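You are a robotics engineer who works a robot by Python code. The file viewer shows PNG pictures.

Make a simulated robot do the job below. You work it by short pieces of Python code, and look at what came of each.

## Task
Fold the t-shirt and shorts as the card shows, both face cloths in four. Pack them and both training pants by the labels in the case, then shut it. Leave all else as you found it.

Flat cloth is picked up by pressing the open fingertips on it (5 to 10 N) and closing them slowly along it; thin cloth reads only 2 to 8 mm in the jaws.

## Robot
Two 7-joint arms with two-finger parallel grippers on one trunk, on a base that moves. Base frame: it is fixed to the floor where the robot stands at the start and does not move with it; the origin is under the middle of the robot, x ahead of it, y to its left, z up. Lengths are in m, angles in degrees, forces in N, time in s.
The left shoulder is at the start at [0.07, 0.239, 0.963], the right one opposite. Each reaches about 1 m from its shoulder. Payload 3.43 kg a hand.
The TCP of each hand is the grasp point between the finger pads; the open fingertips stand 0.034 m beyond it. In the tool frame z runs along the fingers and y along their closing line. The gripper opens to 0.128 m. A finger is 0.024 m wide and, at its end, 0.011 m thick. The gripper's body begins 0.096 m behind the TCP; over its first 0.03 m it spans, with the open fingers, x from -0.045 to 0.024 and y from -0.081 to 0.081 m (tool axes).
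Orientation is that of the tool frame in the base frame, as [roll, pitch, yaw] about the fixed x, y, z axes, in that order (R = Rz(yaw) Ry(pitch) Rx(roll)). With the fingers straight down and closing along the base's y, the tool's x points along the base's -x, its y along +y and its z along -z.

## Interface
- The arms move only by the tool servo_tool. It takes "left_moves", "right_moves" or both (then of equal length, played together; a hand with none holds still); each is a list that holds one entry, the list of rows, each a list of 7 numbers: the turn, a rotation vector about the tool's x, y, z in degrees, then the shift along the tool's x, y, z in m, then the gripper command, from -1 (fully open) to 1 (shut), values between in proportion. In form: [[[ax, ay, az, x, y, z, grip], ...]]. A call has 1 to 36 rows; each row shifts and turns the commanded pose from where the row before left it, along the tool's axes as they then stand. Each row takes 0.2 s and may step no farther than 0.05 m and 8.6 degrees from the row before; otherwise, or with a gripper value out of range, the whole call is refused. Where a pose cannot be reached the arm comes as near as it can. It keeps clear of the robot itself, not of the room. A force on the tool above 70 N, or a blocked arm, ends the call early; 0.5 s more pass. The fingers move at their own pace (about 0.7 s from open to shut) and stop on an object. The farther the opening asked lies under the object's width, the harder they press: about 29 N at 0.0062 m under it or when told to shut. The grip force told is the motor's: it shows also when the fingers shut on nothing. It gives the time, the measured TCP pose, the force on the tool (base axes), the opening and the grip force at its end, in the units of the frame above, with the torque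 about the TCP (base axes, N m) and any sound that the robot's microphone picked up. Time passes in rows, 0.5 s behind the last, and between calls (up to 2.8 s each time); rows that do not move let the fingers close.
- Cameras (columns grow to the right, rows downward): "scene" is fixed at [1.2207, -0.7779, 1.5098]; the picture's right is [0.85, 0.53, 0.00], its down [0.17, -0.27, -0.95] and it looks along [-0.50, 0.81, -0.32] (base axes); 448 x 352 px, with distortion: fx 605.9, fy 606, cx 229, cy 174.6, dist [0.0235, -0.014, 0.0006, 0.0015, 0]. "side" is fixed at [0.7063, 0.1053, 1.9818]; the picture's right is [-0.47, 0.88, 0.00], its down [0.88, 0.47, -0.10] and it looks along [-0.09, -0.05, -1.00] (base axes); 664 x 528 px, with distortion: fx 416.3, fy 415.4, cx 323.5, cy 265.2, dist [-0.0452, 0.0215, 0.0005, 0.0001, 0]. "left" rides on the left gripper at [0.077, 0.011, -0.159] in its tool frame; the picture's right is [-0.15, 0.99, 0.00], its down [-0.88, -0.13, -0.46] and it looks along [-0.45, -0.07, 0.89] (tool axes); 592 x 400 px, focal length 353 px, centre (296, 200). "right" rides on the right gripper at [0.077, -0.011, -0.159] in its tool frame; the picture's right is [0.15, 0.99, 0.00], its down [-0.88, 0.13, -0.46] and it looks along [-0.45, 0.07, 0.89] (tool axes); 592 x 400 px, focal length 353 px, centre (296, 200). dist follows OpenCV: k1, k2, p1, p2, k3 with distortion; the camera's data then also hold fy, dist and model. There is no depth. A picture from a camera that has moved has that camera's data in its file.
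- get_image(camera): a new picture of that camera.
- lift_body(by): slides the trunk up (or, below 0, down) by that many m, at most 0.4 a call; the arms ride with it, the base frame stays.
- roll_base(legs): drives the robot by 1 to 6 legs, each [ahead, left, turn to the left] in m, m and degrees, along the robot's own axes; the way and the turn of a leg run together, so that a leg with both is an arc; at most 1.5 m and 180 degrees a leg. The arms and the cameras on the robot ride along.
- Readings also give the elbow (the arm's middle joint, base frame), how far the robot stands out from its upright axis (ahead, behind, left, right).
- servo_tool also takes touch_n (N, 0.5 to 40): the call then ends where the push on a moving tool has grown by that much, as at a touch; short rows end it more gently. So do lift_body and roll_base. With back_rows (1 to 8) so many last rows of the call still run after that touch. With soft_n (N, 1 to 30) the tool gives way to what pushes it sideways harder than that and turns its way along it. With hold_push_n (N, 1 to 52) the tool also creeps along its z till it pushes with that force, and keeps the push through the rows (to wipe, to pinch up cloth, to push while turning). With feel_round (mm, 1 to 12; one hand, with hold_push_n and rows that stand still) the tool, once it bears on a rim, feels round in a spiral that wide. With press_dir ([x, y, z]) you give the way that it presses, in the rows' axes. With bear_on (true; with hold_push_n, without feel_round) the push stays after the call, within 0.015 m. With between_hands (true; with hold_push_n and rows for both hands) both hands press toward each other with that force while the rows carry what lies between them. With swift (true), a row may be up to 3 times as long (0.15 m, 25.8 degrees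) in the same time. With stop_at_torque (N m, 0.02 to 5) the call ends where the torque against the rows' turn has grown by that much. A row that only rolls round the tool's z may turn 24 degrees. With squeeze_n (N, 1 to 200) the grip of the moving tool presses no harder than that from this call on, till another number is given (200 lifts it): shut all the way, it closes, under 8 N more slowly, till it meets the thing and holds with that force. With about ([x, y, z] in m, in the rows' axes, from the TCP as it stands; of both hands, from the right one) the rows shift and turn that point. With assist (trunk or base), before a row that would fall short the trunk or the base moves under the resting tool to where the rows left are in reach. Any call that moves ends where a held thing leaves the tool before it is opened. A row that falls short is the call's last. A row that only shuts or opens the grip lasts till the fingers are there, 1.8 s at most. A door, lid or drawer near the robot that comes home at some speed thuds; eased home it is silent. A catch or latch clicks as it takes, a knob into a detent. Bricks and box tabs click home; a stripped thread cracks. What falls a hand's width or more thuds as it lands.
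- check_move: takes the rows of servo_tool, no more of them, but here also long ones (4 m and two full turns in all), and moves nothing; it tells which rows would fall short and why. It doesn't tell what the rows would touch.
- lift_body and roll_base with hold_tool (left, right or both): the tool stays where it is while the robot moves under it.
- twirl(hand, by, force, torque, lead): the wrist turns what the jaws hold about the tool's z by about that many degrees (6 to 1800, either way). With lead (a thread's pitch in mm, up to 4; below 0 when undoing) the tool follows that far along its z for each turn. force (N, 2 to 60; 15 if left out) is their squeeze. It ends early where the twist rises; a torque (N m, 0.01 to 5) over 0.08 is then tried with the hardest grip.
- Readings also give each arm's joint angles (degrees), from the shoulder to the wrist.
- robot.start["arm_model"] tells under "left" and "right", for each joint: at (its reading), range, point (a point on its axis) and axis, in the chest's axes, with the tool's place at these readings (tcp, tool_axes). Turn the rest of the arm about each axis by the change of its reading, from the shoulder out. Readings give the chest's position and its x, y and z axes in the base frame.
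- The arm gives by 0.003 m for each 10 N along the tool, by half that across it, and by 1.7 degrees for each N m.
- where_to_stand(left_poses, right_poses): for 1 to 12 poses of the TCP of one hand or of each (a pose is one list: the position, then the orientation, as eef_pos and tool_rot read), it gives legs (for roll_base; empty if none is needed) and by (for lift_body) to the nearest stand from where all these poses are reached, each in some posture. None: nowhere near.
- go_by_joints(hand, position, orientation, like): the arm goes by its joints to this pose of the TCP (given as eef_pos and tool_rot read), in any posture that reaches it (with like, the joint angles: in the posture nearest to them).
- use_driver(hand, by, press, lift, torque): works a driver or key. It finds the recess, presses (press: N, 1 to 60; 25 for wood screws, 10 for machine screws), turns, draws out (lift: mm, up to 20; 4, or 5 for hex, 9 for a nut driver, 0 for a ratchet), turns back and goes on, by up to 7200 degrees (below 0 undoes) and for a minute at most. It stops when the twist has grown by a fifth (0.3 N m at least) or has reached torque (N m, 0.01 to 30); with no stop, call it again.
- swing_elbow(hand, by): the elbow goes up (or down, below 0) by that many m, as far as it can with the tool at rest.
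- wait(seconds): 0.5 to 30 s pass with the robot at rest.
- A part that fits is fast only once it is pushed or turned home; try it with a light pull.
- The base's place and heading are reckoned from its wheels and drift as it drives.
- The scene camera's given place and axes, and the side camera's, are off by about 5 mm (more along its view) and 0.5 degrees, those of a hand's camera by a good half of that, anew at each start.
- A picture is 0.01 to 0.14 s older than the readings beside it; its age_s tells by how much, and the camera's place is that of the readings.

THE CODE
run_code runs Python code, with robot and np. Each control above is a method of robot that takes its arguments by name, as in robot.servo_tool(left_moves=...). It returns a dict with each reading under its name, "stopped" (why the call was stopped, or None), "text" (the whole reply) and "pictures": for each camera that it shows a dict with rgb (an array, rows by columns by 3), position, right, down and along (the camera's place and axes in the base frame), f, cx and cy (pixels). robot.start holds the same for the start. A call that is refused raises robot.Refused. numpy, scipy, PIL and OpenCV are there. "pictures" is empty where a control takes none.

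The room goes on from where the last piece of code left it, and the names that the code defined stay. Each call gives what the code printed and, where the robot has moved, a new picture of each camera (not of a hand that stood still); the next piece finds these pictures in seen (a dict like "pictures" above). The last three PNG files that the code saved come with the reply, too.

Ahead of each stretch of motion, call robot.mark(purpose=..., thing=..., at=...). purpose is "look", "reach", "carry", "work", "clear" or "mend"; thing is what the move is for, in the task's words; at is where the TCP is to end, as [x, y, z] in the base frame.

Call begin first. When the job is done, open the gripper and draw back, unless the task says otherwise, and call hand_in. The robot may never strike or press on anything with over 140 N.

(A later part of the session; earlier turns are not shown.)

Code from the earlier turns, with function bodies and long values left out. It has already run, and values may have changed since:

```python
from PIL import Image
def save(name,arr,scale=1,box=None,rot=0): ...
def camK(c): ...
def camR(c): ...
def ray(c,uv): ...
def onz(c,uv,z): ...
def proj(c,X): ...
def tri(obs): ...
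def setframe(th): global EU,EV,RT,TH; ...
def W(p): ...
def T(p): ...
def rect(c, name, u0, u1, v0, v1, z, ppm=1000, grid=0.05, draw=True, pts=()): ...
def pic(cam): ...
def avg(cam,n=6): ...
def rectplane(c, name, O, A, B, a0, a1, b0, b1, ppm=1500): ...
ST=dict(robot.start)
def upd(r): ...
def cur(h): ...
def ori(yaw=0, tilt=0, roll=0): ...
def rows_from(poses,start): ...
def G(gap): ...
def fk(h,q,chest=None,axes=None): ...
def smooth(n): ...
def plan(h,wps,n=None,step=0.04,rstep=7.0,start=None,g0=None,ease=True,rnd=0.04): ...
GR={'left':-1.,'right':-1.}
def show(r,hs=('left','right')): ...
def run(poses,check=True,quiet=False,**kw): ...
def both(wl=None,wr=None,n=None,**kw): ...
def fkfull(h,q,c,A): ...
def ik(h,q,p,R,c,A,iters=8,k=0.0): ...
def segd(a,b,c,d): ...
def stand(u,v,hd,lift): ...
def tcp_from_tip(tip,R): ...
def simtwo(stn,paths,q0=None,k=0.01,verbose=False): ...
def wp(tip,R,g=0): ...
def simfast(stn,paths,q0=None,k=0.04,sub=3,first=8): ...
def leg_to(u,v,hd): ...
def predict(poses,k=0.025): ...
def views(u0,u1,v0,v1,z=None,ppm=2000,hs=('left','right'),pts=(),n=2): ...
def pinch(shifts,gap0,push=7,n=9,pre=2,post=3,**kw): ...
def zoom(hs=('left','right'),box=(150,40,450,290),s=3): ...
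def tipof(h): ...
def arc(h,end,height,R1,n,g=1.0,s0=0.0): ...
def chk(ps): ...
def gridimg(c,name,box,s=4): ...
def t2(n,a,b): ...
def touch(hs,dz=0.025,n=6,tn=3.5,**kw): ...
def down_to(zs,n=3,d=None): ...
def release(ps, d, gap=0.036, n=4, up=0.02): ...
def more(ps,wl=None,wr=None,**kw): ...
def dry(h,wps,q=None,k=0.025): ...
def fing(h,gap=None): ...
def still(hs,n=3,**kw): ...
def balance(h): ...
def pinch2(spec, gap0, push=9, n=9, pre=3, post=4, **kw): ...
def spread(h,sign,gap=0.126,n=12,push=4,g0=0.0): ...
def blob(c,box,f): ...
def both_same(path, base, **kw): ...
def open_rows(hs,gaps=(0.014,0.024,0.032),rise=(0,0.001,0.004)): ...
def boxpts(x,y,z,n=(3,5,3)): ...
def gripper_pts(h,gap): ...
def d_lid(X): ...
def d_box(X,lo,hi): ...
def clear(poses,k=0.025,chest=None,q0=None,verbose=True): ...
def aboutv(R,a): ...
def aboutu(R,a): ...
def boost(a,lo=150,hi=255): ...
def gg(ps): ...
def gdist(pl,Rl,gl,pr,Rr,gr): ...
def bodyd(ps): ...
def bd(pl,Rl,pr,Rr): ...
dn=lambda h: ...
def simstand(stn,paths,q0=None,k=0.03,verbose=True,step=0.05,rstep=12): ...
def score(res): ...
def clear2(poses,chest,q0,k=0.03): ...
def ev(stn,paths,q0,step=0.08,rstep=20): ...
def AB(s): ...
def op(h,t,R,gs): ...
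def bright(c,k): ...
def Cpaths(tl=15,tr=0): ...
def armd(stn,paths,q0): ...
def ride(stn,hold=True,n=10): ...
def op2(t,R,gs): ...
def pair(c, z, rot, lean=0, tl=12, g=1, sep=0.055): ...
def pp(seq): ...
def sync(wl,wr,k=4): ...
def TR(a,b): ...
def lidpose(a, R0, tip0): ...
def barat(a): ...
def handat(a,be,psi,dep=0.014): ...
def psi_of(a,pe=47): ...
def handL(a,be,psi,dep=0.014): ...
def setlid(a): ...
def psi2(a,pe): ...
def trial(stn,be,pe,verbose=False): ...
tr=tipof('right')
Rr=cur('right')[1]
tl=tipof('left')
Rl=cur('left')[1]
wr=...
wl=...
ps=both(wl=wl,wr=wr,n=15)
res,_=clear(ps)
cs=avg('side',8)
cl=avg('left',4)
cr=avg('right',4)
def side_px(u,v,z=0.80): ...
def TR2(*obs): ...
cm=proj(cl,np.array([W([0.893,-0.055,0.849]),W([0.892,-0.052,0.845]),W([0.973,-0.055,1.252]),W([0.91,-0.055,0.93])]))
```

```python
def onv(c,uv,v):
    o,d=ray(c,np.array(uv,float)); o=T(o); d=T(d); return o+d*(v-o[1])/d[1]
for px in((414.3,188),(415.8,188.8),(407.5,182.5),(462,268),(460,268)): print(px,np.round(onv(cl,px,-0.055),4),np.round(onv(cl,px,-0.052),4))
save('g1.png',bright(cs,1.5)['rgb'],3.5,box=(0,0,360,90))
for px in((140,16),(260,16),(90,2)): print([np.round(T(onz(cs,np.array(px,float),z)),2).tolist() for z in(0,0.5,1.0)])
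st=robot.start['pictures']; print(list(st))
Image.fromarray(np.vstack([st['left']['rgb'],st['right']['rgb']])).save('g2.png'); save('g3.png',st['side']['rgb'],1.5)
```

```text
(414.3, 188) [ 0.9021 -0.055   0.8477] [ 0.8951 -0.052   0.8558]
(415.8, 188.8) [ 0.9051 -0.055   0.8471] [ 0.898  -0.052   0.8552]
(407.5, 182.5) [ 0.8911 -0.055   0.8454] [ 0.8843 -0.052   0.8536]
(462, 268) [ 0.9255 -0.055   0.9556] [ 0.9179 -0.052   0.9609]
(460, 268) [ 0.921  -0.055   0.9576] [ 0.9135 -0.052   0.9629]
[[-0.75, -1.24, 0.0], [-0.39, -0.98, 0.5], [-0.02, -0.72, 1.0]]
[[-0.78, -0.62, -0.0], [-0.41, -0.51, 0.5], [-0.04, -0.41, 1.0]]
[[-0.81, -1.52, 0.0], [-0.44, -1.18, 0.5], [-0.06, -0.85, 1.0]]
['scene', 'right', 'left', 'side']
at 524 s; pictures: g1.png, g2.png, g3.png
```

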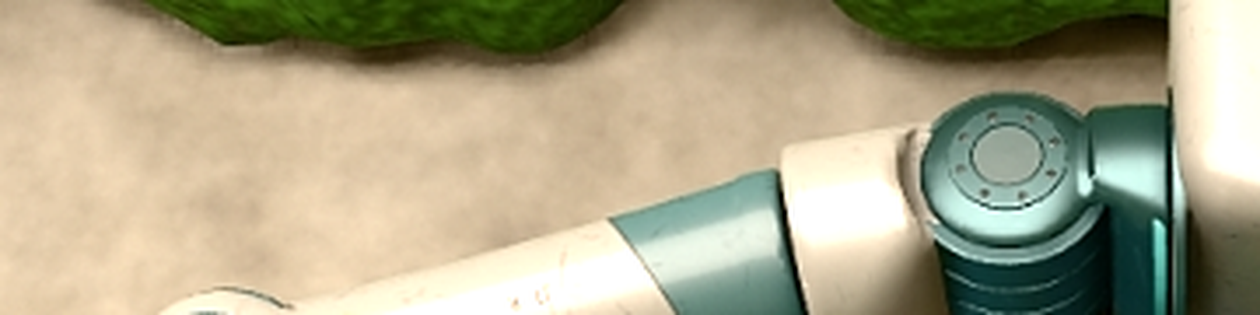

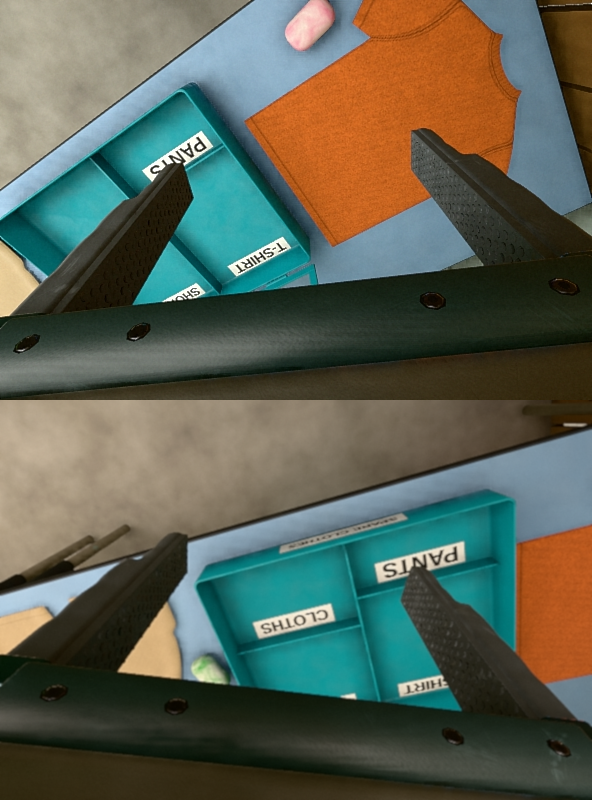

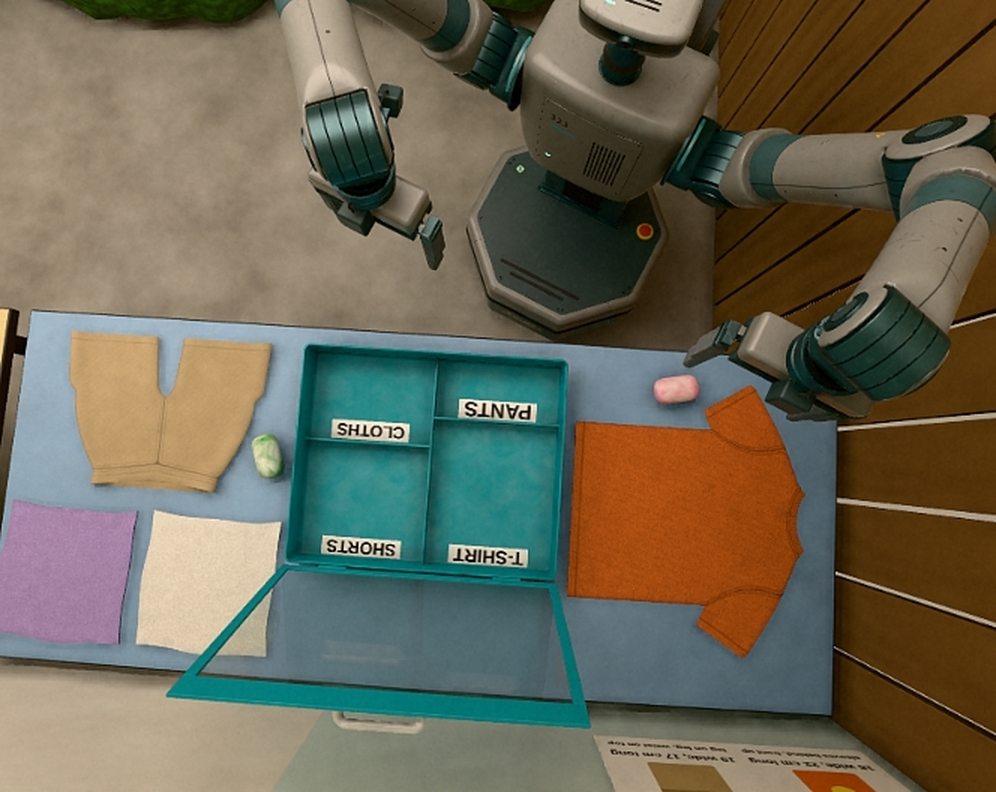

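```python
HG=np.array([0.897,-0.302,0.843])
print(trial((0.15,-0.02,-40,0.47),25,44,verbose=True))
by=0.964+0.475-ST['chest position'][2]; print(by,leg_to(0.15,-0.02,-40))
robot.mark(purpose='reach',thing='case lid handle',at=[float(x) for x in W([1.005,-0.297,1.24])])
r=upd(robot.lift_body(by=float(by))); show(r,['left','right'])
r=upd(robot.roll_base(legs=[leg_to(0.15,-0.02,-40)])); show(r,['left','right'])
x,y,th=ST['robot x, y, heading']; print(T(np.array([x,y,0])),th-24.5,ST['chest position'])
```

```text
0 [ 91  33 -73  37 100 -89 -43] [0.78 0.03 1.45] [ 1.04 -0.17  1.51]
0 [ 86  31 -72  37  98 -85 -43] [0.77 0.02 1.42] [ 1.03 -0.19  1.45]
10 [ 84  40 -71  65  96 -82 -25] [0.78 0.09 1.41] [ 0.96 -0.19  1.46]
20 [ 82  44 -71  83  94 -79 -12] [0.78 0.12 1.4 ] [ 0.89 -0.19  1.47]
30 [ 81  46 -72  97  89 -76   1] [0.78 0.14 1.39] [ 0.82 -0.19  1.45]
40 [ 79  46 -74 109  83 -74  12] [0.78 0.14 1.38] [ 0.75 -0.19  1.43]
50 [ 76  45 -77 119  75 -73  23] [0.78 0.13 1.36] [ 0.68 -0.19  1.4 ]
58 [ 74  41 -82 126  62 -76  34] [0.78 0.1  1.34] [ 0.62 -0.19  1.36]
66 [ 70  35 -88 131  47 -83  43] [0.76 0.07 1.31] [ 0.55 -0.19  1.32]
74 [ 66  29 -95 133  32 -91  49] [0.74 0.03 1.27] [ 0.49 -0.19  1.27]
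82 [  60   23 -102  130   19  -98   51] [ 0.71 -0.    1.22] [ 0.43 -0.19  1.21]
90 [  53   18 -107  123    6 -102   50] [ 0.67 -0.01  1.17] [ 0.39 -0.19  1.14]
96 [  47   15 -109  116   -3 -103   48] [ 0.64 -0.01  1.14] [ 0.36 -0.19  1.09]
101 [  42   14 -109  109  -10 -103   45] [ 0.61 -0.    1.11] [ 0.34 -0.19  1.04]
(np.float64(4.5172003713597697e-10), np.float64(0.8995846978033428), np.float64(36.88727827770276), {'lid': 0.096, 'wall': 0.033, 'chest': 0.125})
0.21510000000000007 [0.012792031742826667, 0.04288443039829603, -45.5]
t 527.7 stopped None
left T [ 0.6949 -0.0239  1.2475] rot [-180.0, 13.8, 159.6] F [ 0.7 -0.6 -1. ] gap 0.0296 gf 0.1 elb [0.56 0.34 1.5 ] q [98.6, 20.0, -95.1, 106.7, 88.7, -74.5, 37.2]
right T [ 0.5715 -0.4393  1.2262] rot [179.8, 0.4, 29.5] F [ 0.1 -0.  -0.3] gap 0.1066 gf 0.1 elb [ 0.35 -0.7   1.45] q [96.3, 81.1, -92.7, 130.8, -86.8, 92.5, 50.2]
t 530.3 stopped None
left T [ 0.5717 -0.4051  1.2482] rot [180.0, 13.8, 114.2] F [-0.1 -0.7 -0.3] gap 0.0296 gf 0.1 elb [ 0.74 -0.06  1.5 ] q [98.6, 20.0, -95.0, 106.7, 88.7, -74.6, 37.2]
right T [ 0.189  -0.6089  1.2269] rot [179.8, 0.4, -15.9] F [ 0.   0.1 -0.2] gap 0.1066 gf 0.0 elb [-0.15 -0.63  1.45] q [96.4, 81.1, -92.7, 130.8, -86.8, 92.5, 50.2]
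[ 0.1473 -0.0222  0.    ] -40.0 [0.1435, 0.0408, 1.4402]
at 530 s; pictures: scene, right, left, side
```

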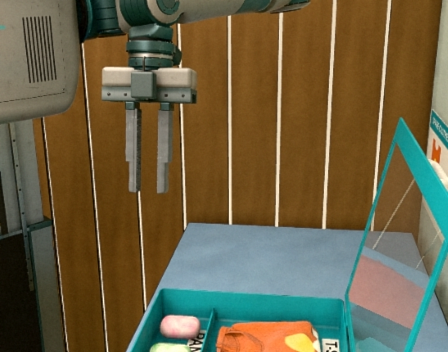

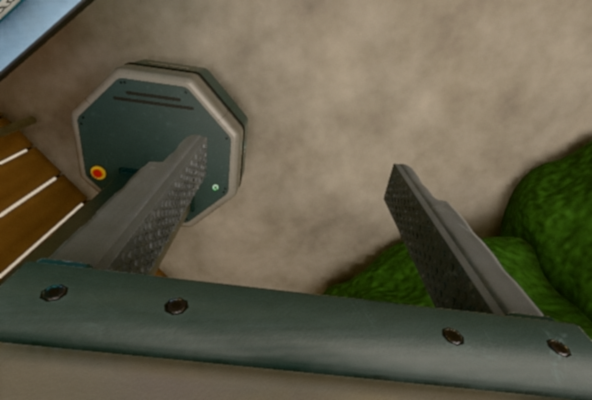

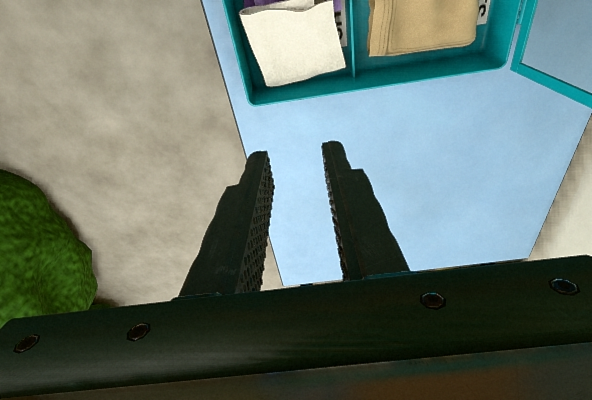

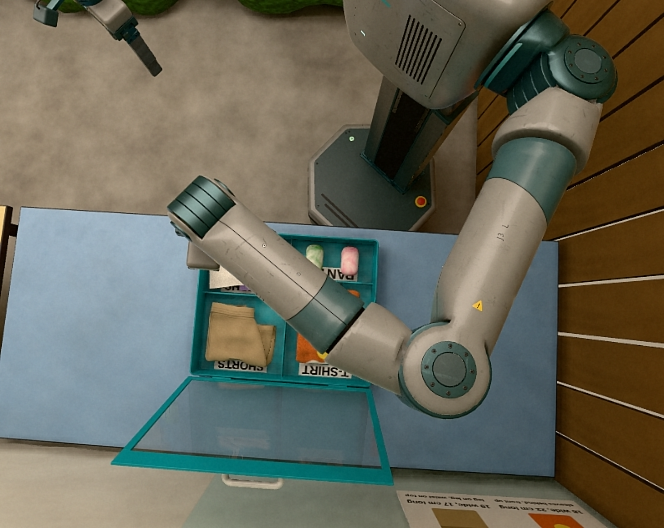

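```python
t_,R_=handL(0,25,-6); zt=T(R_.as_matrix()[:,2]); pre=t_-0.078*zt; print(t_,pre)
wl=[wp(np.array([0.88,-0.31,1.295]),aboutv(ori(-90,22),2),G(0.028)),wp(pre+[-0.03,0,0.006],aboutv(ori(-90,25),-4),G(0.028)),wp(pre,R_,G(0.028))]
ps=both(wl=wl,step=0.036); predict(ps); res,_=clear(ps)
assert res['left']['wallB'][0]>0.025 and res['left']['lid'][0]>0.012
robot.mark(purpose='reach',thing='case lid handle',at=[float(x) for x in W(tcp_from_tip(t_,R_))])
r=run(ps)
cl=avg('left',6); save('l.png',cl['rgb'],2.2)
cs=avg('side',6); sc=avg('scene',6); print(tipof('left'),T(cl['position']))
```

```text
[ 1.0007 -0.3079  1.2094] [ 1.0081 -0.275   1.2797]
left n 16 elbow min [ 0.75 -0.04  1.46] max [0.78 0.11 1.5 ] wrist max [ 1.03 -0.16  1.54] err 0.000 lim 0.75 q [ 93.  36. -77.  42. 102. -87. -42.]
arms apart 0.45
left {'lid': (0.023, 'hand', 14), 'wallB': (0.02, 'hand', 15)} [ 93  36 -77  42 102 -87 -42] elb [0.78 0.05 1.46]
Traceback (most recent call last):
  File "code191", line 4, in <module>
    assert res['left']['wallB'][0]>0.025 and res['left']['lid'][0]>0.012
           ^^^^^^^^^^^^^^^^^^^^^^^^^^^^^^^^^^^^^^^^^^^^^^^^^^^^^^^^^^^^^
AssertionError
at 530 s; pictures: none, as the robot has not moved
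```

```python
pre2=pre+[-0.009,0,0.002]
wl=[wp(np.array([0.88,-0.31,1.295]),aboutv(ori(-90,22),2),G(0.028)),wp(pre2+[-0.03,0,0.006],aboutv(ori(-90,25),-4),G(0.028)),wp(pre2,R_,G(0.028))]
ps=both(wl=wl,step=0.036); res,_=clear(ps)
assert res['left']['wallB'][0]>0.025 and res['left']['lid'][0]>0.012
robot.mark(purpose='reach',thing='case lid handle',at=[float(x) for x in W(tcp_from_tip(t_,R_))])
r=run(ps)
cl=avg('left',6); save('l.png',cl['rgb'],2.2)
cs=avg('side',6); sc=avg('scene',6); print(tipof('left'),T(cl['position']))
```

```text
left {'lid': (0.023, 'hand', 14), 'wallB': (0.029, 'hand', 14)} [ 93  37 -78  46 103 -86 -39] elb [0.78 0.06 1.46]
t 534.7 stopped None
left T [ 1.0019 -0.2605  1.3128] rot [-173.6, 24.9, 117.2] F [-0.1 -1.5 -1. ] gap 0.0296 gf 0.0 elb [0.78 0.07 1.48] q [95.3, 37.9, -84.9, 47.1, 107.7, -83.2, -39.2]
  > left joints allow a turn about the tool's z of: [130.0, -220.0]
[ 0.9988 -0.2749  1.2822] [ 1.0252 -0.1235  1.4214]
at 535 s; pictures: scene, left, side, l.png
```

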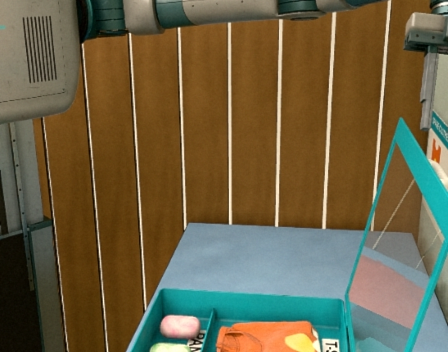

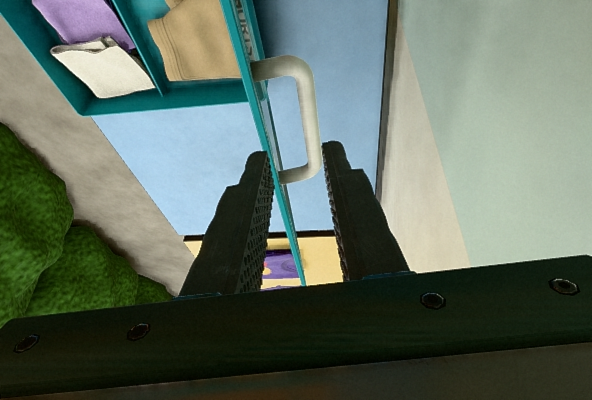

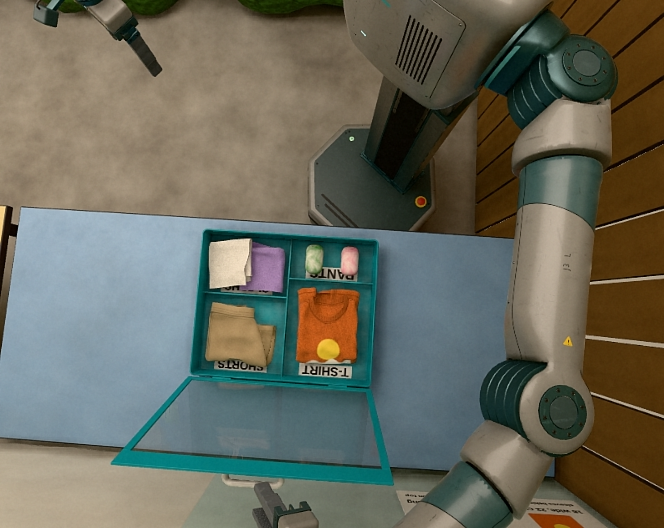

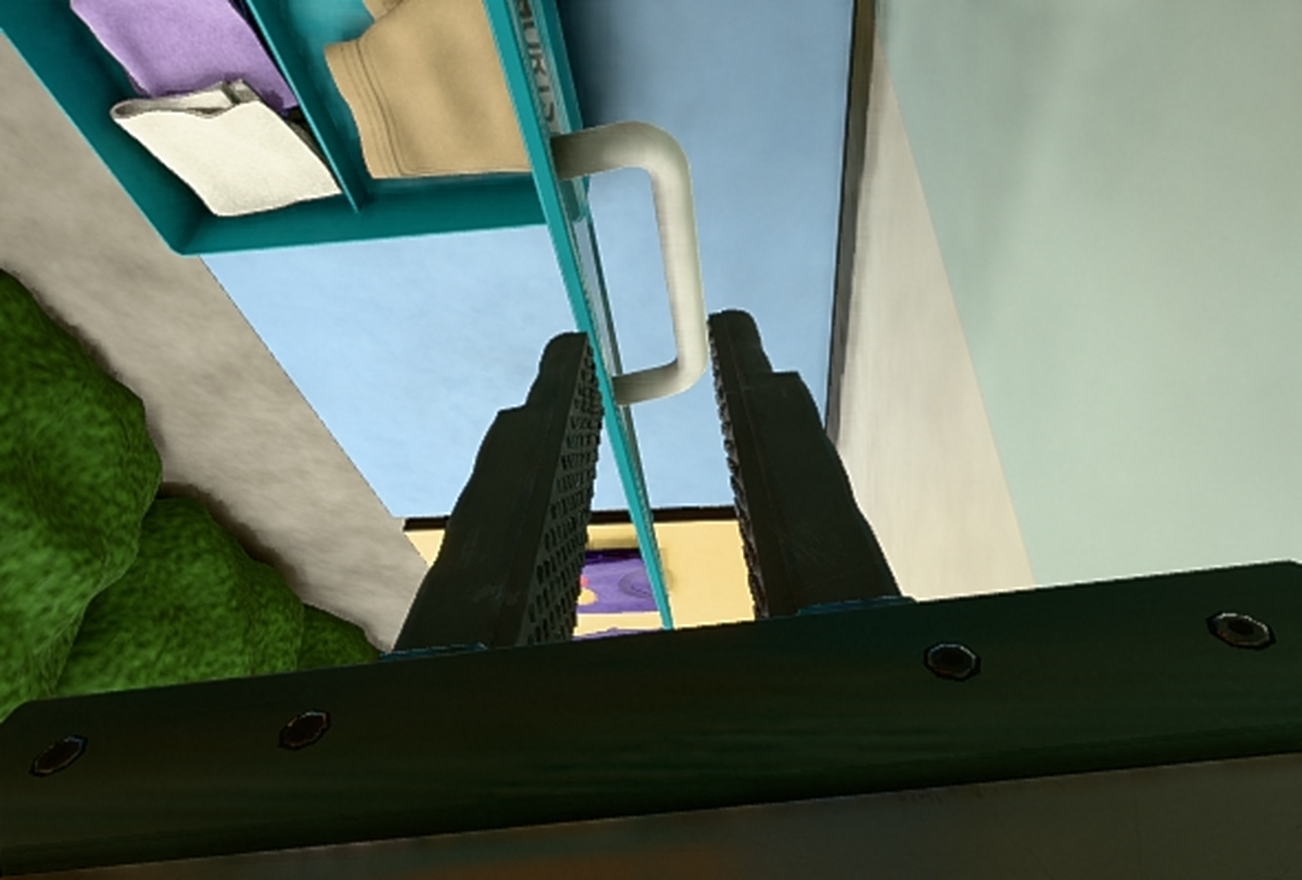

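```python
gridimg(cl,'g1.png',(225,40,355,200),s=7)
gridimg(cs,'g2.png',(210,460,320,528),s=10)
print('case front right corner',np.round(T(onz(cl,np.array([82.,115]),0.845)),4))
fp=np.array([W(x) for x in fing('left')]); print(np.round(proj(cs,fp),1)); print(np.round(proj(cl,fp),1)); print(np.round(proj(sc,fp),1))
for nm,px,v in(('near post at lid',(252.5,71.5),-0.252),('near corner (axes cross)',(303.5,64),-0.252),('far corner',(315,171),-0.350),('far post at lid',(280,177.5),-0.350)):
    print(nm,[np.round(onv(cl,px,v+d),4).tolist() for d in(-0.004,0,0.004)])
```

```text
case front right corner [ 0.4921 -0.5395  0.845 ]
[[256.6 488. ]
 [256.8 483.1]
 [270.9 485.6]
 [271.2 480.8]
 [255.5 505.9]
 [255.2 510.8]
 [269.8 503.3]
 [269.5 508.1]]
[[273.3 191.3]
 [260.3 193.1]
 [265.9 153.9]
 [252.2 155.9]
 [322.  184.7]
 [335.4 182.9]
 [317.2 146.6]
 [331.3 144.6]]
[[435.7 125.6]
 [430.3 124.9]
 [431.6 128.6]
 [426.3 127.9]
 [455.8 128.1]
 [461.2 128.8]
 [451.1 131. ]
 [456.5 131.7]]
near post at lid [[0.9693, -0.256, 1.2064], [0.971, -0.252, 1.2129], [0.9726, -0.248, 1.2194]]
near corner (axes cross) [[1.0043, -0.256, 1.2036], [1.005, -0.252, 1.2102], [1.0056, -0.248, 1.2168]]
far corner [[1.0032, -0.354, 1.2126], [1.0036, -0.35, 1.2162], [1.004, -0.346, 1.2198]]
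far post at lid [[0.9723, -0.354, 1.2177], [0.9732, -0.35, 1.2212], [0.9741, -0.346, 1.2248]]
at 535 s; pictures: g1.png, g2.png
```

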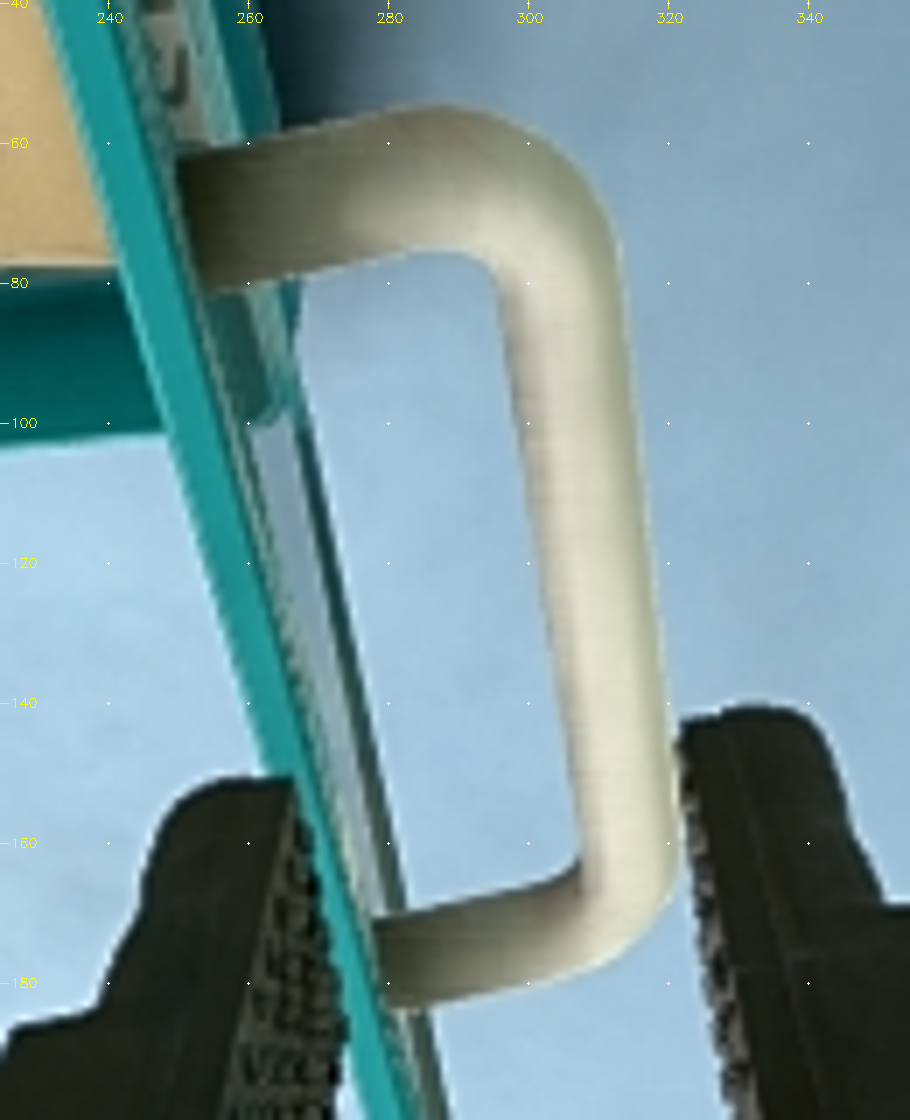

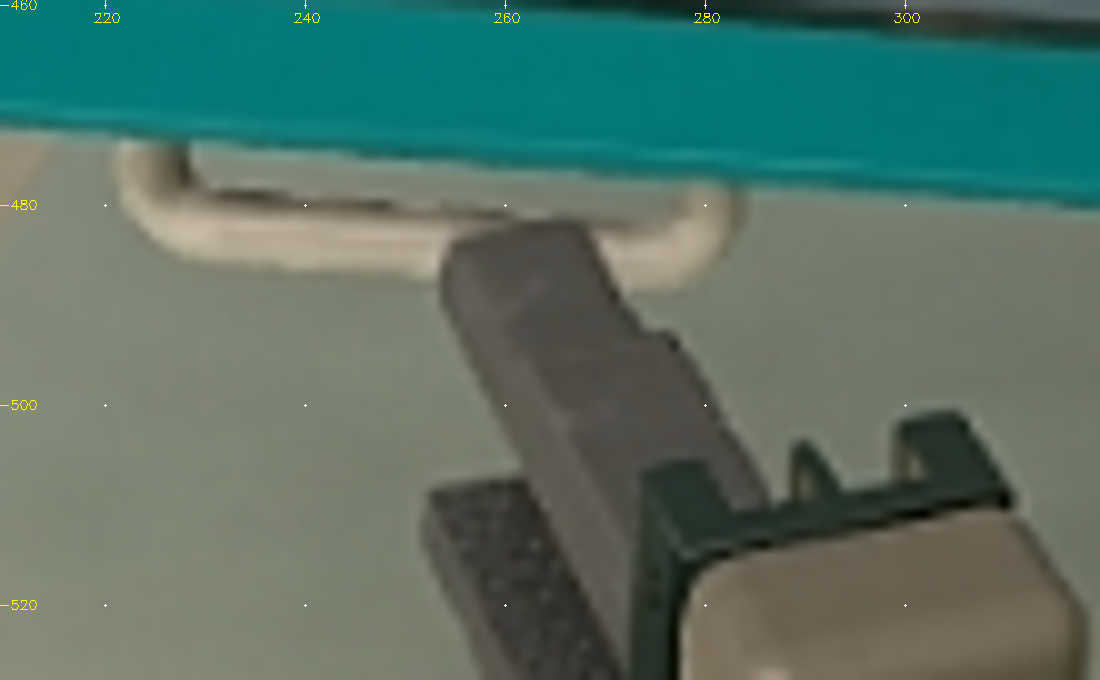

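```python
for o in((0,0),(-3,2)):
    o=np.array(o)
    a=TR2((cl,np.array([303.5,63.5])+o),(cs,(283.8,483.8)))
    b=TR2((cl,np.array([315,171])+o),(cs,(227.8,480.6)))
    print('mid',np.round((a+b)/2,4),'len',np.linalg.norm(a-b),'dia',17.5/353*np.dot(W(a)-cl['position'],cl['along']))
    m=(a+b)/2
    # lid top edge: outer and inner rim lines
    for px in((248.5,62),(262,120)),((237,62),(253,120)):
        print([np.round(T(onz(cl,np.array(p)+o,1.247)),4).tolist() for p in px])
    print('post at lid',np.round(onv(cl,np.array([252.5,71.5])+o,a[1]),4),np.round(onv(cl,np.array([279,177.5])+o,b[1]),4))
    print('case corner',np.round(T(onz(cl,np.array([82.,115])+o,0.845)),4))
```

```text
[ 1.0054 -0.2475  1.2165] [array([-0.4, -0.4]), array([-0.1,  0.2])]
[ 1.0044 -0.3461  1.2202] [array([0.5, 0.4]), array([ 0.2, -0.3])]
mid [ 1.0049 -0.2968  1.2184] len 0.09863101595899823 dia 0.011105567770897891
[[0.979, -0.2251, 1.247], [0.9779, -0.2652, 1.247]]
[[0.9727, -0.2244, 1.247], [0.9722, -0.2646, 1.247]]
post at lid [ 0.9729 -0.2475  1.2202] [ 0.9733 -0.3461  1.2246]
case corner [ 0.4921 -0.5395  0.845 ]
[ 1.0038 -0.2471  1.2196] [array([-0., -0.]), array([-0.,  0.])]
[ 1.0025 -0.3451  1.2236] [array([1.1, 0.7]), array([ 0.4, -0.6])]
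mid [ 1.0032 -0.2961  1.2216] len 0.09809333606664963 dia 0.011007748091095112
[[0.9771, -0.2261, 1.247], [0.9757, -0.2666, 1.247]]
[[0.9708, -0.2254, 1.247], [0.9699, -0.266, 1.247]]
post at lid [ 0.9713 -0.2471  1.2228] [ 0.971  -0.3451  1.2275]
case corner [ 0.4823 -0.5438  0.845 ]
at 535 s; pictures: none, as the robot has not moved
```

```python
BAR=np.array([1.0035,-0.296,1.221]); HG=np.array([0.895,-0.296,0.843])
t_,R_=handL(0,25,-8,dep=0.016); M=R_.as_matrix(); zt=T(M[:,2]); yt=T(M[:,1]); yt*=np.sign(yt[0])
wl=[wp(t_-0.058*zt+0.002*yt,R_,G(0.021)),wp(t_+0.002*yt,R_,G(0.021))]
ps=both(wl=wl,n=8,step=0.012,rnd=0.006); res,_=clear(ps)
robot.mark(purpose='reach',thing='case lid handle',at=[float(x) for x in ps['left'][-1][0]])
r=run(ps)
cl=avg('left',4); save('l.png',cl['rgb'],4,box=(180,20,420,240))
F=np.array(ST['left_contact_force']); print(tipof('left'),t_)
if np.linalg.norm(F)<3.5:
    p=W(tcp_from_tip(t_,R_))
    r=run({'left':[(p,R_,1.0)]*5},squeeze_n=12)
    cl=avg('left',4); save('l2.png',cl['rgb'],4,box=(180,20,420,240)); print(tipof('left'))
```

```text
left {'lid': (0.005, 'hand', 7), 'wallB': (0.013, 'hand', 2)} [ 87  31 -76  36 102 -83 -45] elb [0.77 0.02 1.43]
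t 536.7 stopped None
left T [ 1.0081 -0.2889  1.2373] rot [-170.8, 24.7, 118.2] F [ 0.1 -0.9 -0.3] gap 0.0204 gf 0.0 elb [0.77 0.02 1.44] q [88.7, 31.4, -82.6, 35.4, 107.5, -81.4, -45.7]
  > left joints allow a turn about the tool's z of: [120.0, -220.0]
[ 1.0036 -0.3032  1.2068] [ 1.0015 -0.3028  1.2066]
t 537.7 stopped None
left T [ 1.0048 -0.2887  1.2368] rot [-171.3, 24.6, 118.1] F [-1.4 -0.8 -0.5] gap 0.0118 gf 10.8 elb [0.77 0.03 1.44] q [89.1, 32.3, -84.2, 38.0, 108.3, -80.2, -44.4]
  > left joints allow a turn about the tool's z of: [130.0, -220.0]
[ 1.0005 -0.3029  1.2062]
at 538 s; pictures: scene, left, side, l.png, l2.png
```

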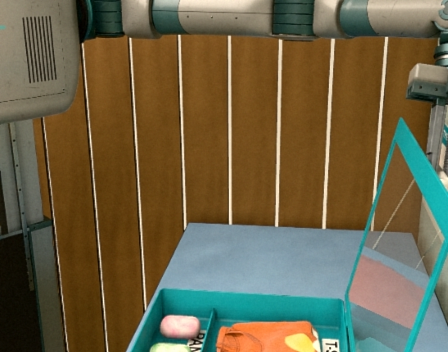

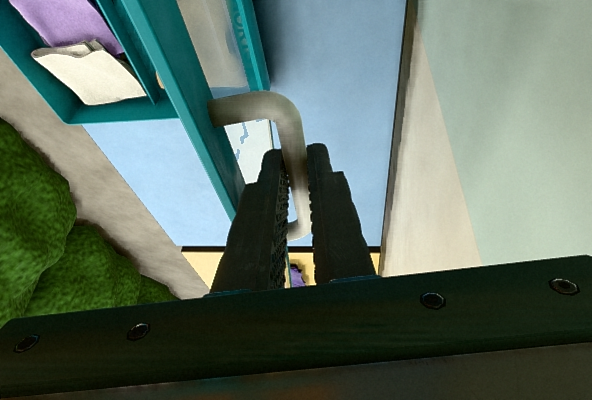

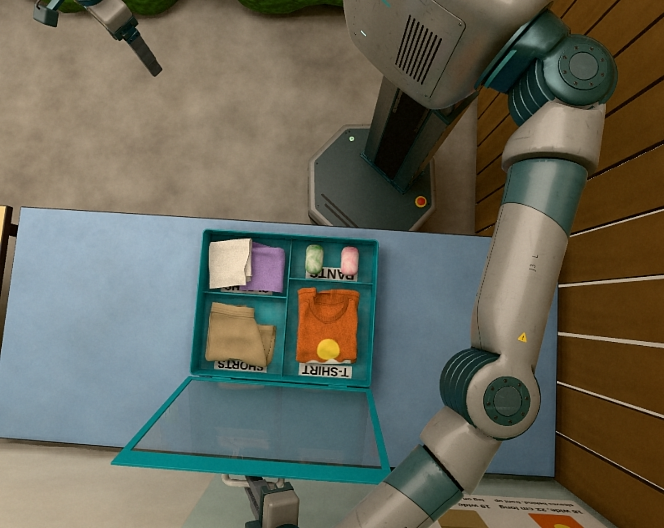

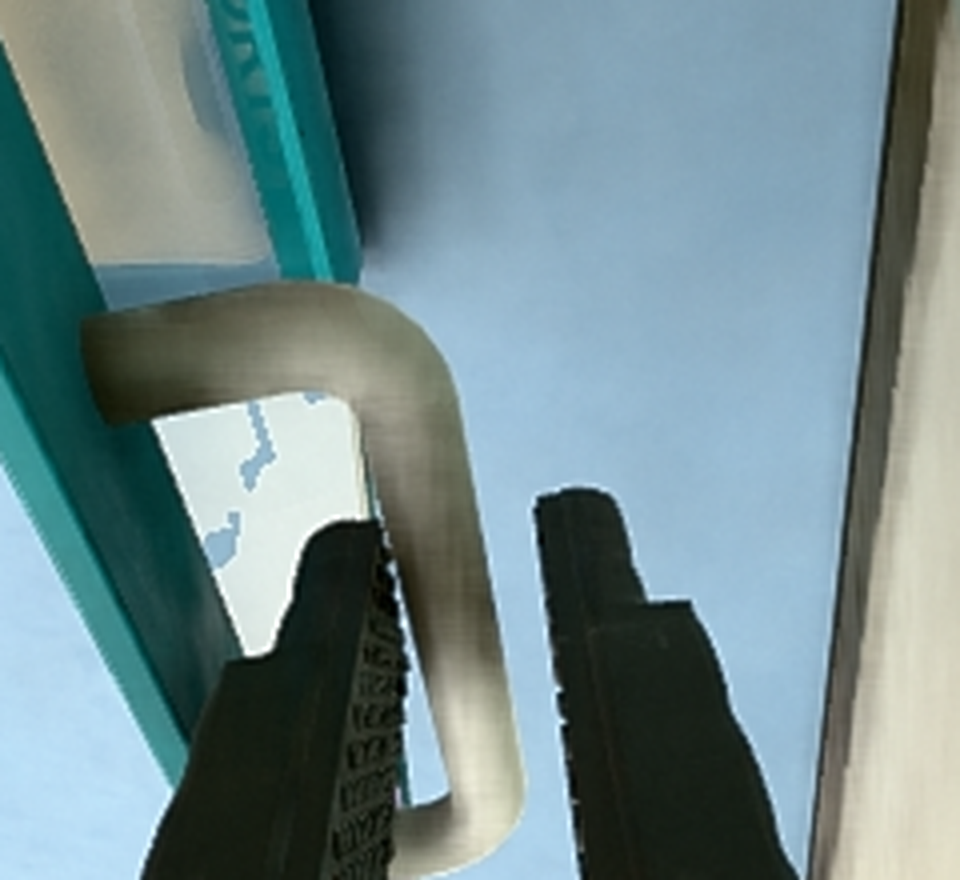

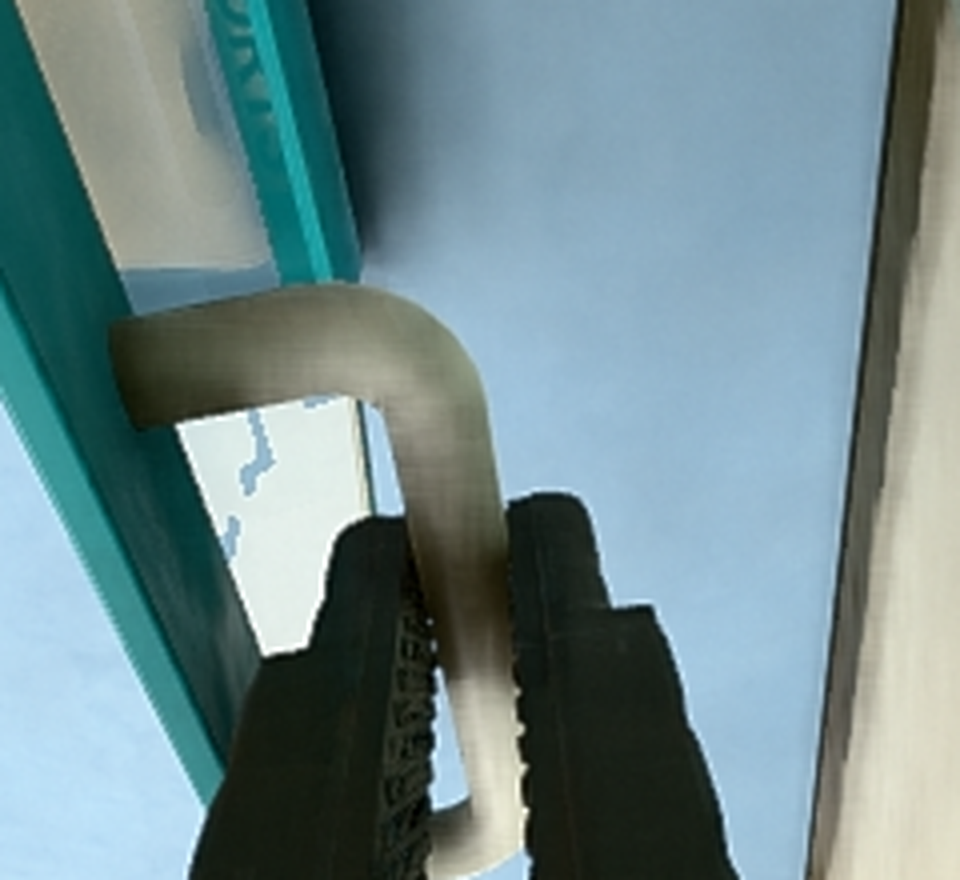

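```python
def lidrows(a0,a1,n,ease=True):
    out=[]
    for s in (smooth(n) if ease else np.arange(1,n+1)/n):
        a=a0+(a1-a0)*s; t,R=handL(a,25,psi2(a,44),dep=0.016); out.append((W(tcp_from_tip(t,R)),R,1.0))
    return out
print(chk({'left':lidrows(0,101,30,False)}))
ps={'left':lidrows(0,48,15)}
robot.mark(purpose='work',thing='case lid',at=[float(x) for x in lidrows(0,100,2)[-1][0]])
r=run(ps)
def rad(a):
    e=barat(a)-HG; e/=np.linalg.norm(e); F=T(np.array(ST['left_contact_force'])); n=np.array([e[2],0,-e[0]]); print('radial %.1f, toward opening %.1f, v %.1f'%(F@e,F@n,F[1]),'torque',ST['left_ft_torque'])
rad(48)
cl=avg('left',4); save('l2.png',cl['rgb'],4,box=(180,20,420,240))
```

```text
every row is in reach
t 541.4 stopped None
left T [ 0.6883 -0.2888  1.192 ] rot [-177.2, 24.8, 115.6] F [-0.3  1.2 -1.5] gap 0.0118 gf 9.9 elb [0.78 0.14 1.43] q [89.0, 46.9, -94.2, 117.2, 80.0, -61.9, 22.8]
  > left joints allow a turn about the tool's z of: [190.0, -150.0]
radial -1.1, toward opening -1.1, v 1.2 torque [0.3, 0.06, -0.28]
at 541 s; pictures: scene, left, side, l2.png
```

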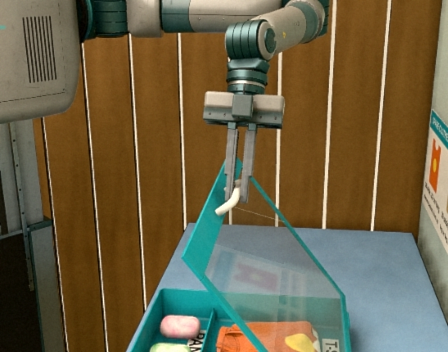

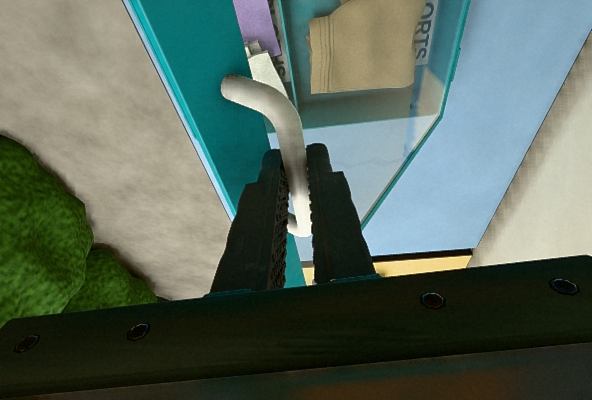

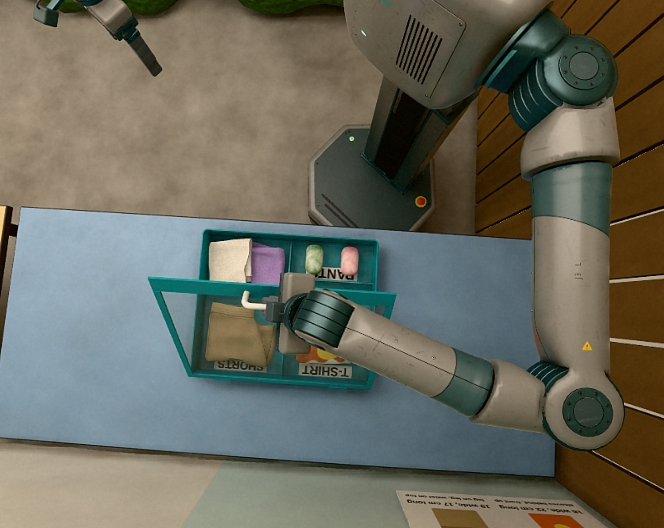

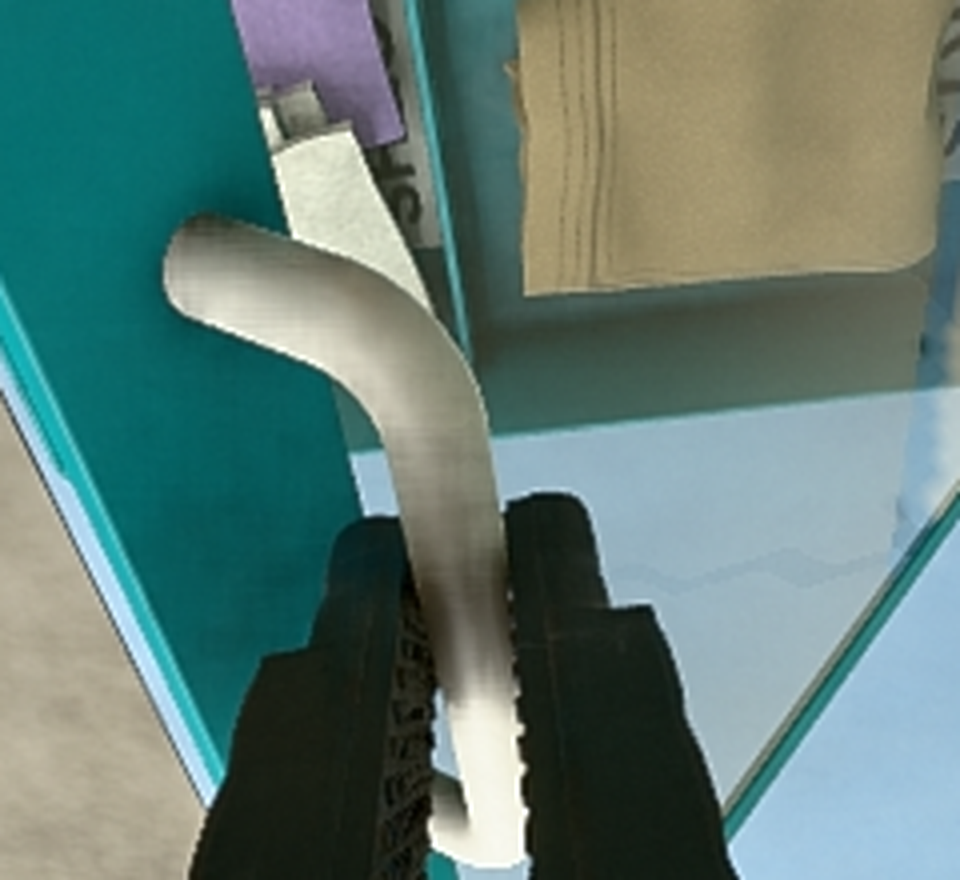

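```python
ps={'left':lidrows(48,96,18)}
r=run(ps); rad(96)
F=np.array(ST['left_contact_force'])
if r['stopped'] is None and np.linalg.norm(F)<9:
    r=run({'left':lidrows(96,101.5,11,False)},touch_n=7); rad(100); print(r['text'][:900])
print(tipof('left'),[np.round(handL(a,25,psi2(a,44),dep=0.016)[0],4) for a in(99,100,101)])
cl=avg('left',4); save('l2.png',cl['rgb'],2.2)
sc=avg('scene',4); save('s.png',sc['rgb'],4,box=(100,220,380,352))
```

```text
t 545.7 stopped None
left T [ 0.4999 -0.2926  0.9231] rot [137.5, 19.1, 98.2] F [ 6.2 -1.1 -3.6] gap 0.0118 gf 11.5 elb [ 0.66 -0.08  1.2 ] q [59.1, 9.8, -124.3, 115.6, 7.2, -102.5, 65.1]
  > left joints allow a turn about the tool's z of: [260.0, -200.0]
radial -6.7, toward opening -2.5, v -1.1 torque [0.32, -0.14, 0.06]
t 547.3 stopped stopped in row 5 (left hand): the force on the tool changed by as much as was asked; the commanded pose now lies on the row's line, as far along as the tool got
left T [ 0.4957 -0.2906  0.9172] rot [136.4, 18.9, 97.4] F [2.3 0.5 0.2] gap 0.0118 gf 11.4 elb [ 0.65 -0.08  1.2 ] q [58.1, 9.2, -124.9, 114.7, 5.9, -103.1, 64.8]
  > left joints allow a turn about the tool's z of: [260.0, -200.0]
  > stopped in row 5 (left hand): the force on the tool changed by as much as was asked; the commanded pose now lies on the row's line, as far along as the tool got
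radial -2.3, toward opening 0.4, v 0.5 torque [0.27, -0.28, 0.07]
clock: 547.3
left_eef_pos: [0.5716, -0.0589, 0.9172]
left_tool_rot: [136.4, 18.9, 97.4]
left_contact_force: [1.9, 1.4, 0.2]
left_ft_torque: [0.27, -0.28, 0.07]
left_finger_gap: 0.0118
left_grasp_force: 11.4
left_joint angles: [58.1, 9.2, -124.9, 114.7, 5.9, -103.1, 64.8]
left_elbow: [0.624, 0.201, 1.198]
right_eef_pos: [0.4245, -0.4756, 1.2268]
right_tool_rot: [179.8, 0.4, -15.9]
right_contact_force: [0.2, 0.4, 0.1]
right_ft_torque: [-0.07, 0.06, 0.01]
right_finger_gap: 0.1066
right_grasp_force: 0.1
right_joint angles: [96.9, 81.0, -93.3, 130.8, -86.8, 92.4, 50.2]
right_elbow: [0.128, -0.636, 1.449]
left joints allow a turn about the tool's z of: [260.0, -200.0]
trunk travel left (down, up): [-0.92, 0.02]
robot x, y, heading: [0.1431, 0.041, -15.4]
stands out: [0.51, 0.3, 0.36, 0.73]
chest position: [0.143, 0.0408, 1.4403]
chest axes: [[0.9639, -0.2663, -0.0014], [0.2663, 0.9639, 0.0006]
[ 0.5158 -0.3052  0.8939] [array([ 0.5144, -0.3028,  0.8803]), array([ 0.5138, -0.3028,  0.8736]), array([ 0.5133, -0.3028,  0.8669])]
at 547 s; pictures: scene, left, side, l2.png, s.png
```

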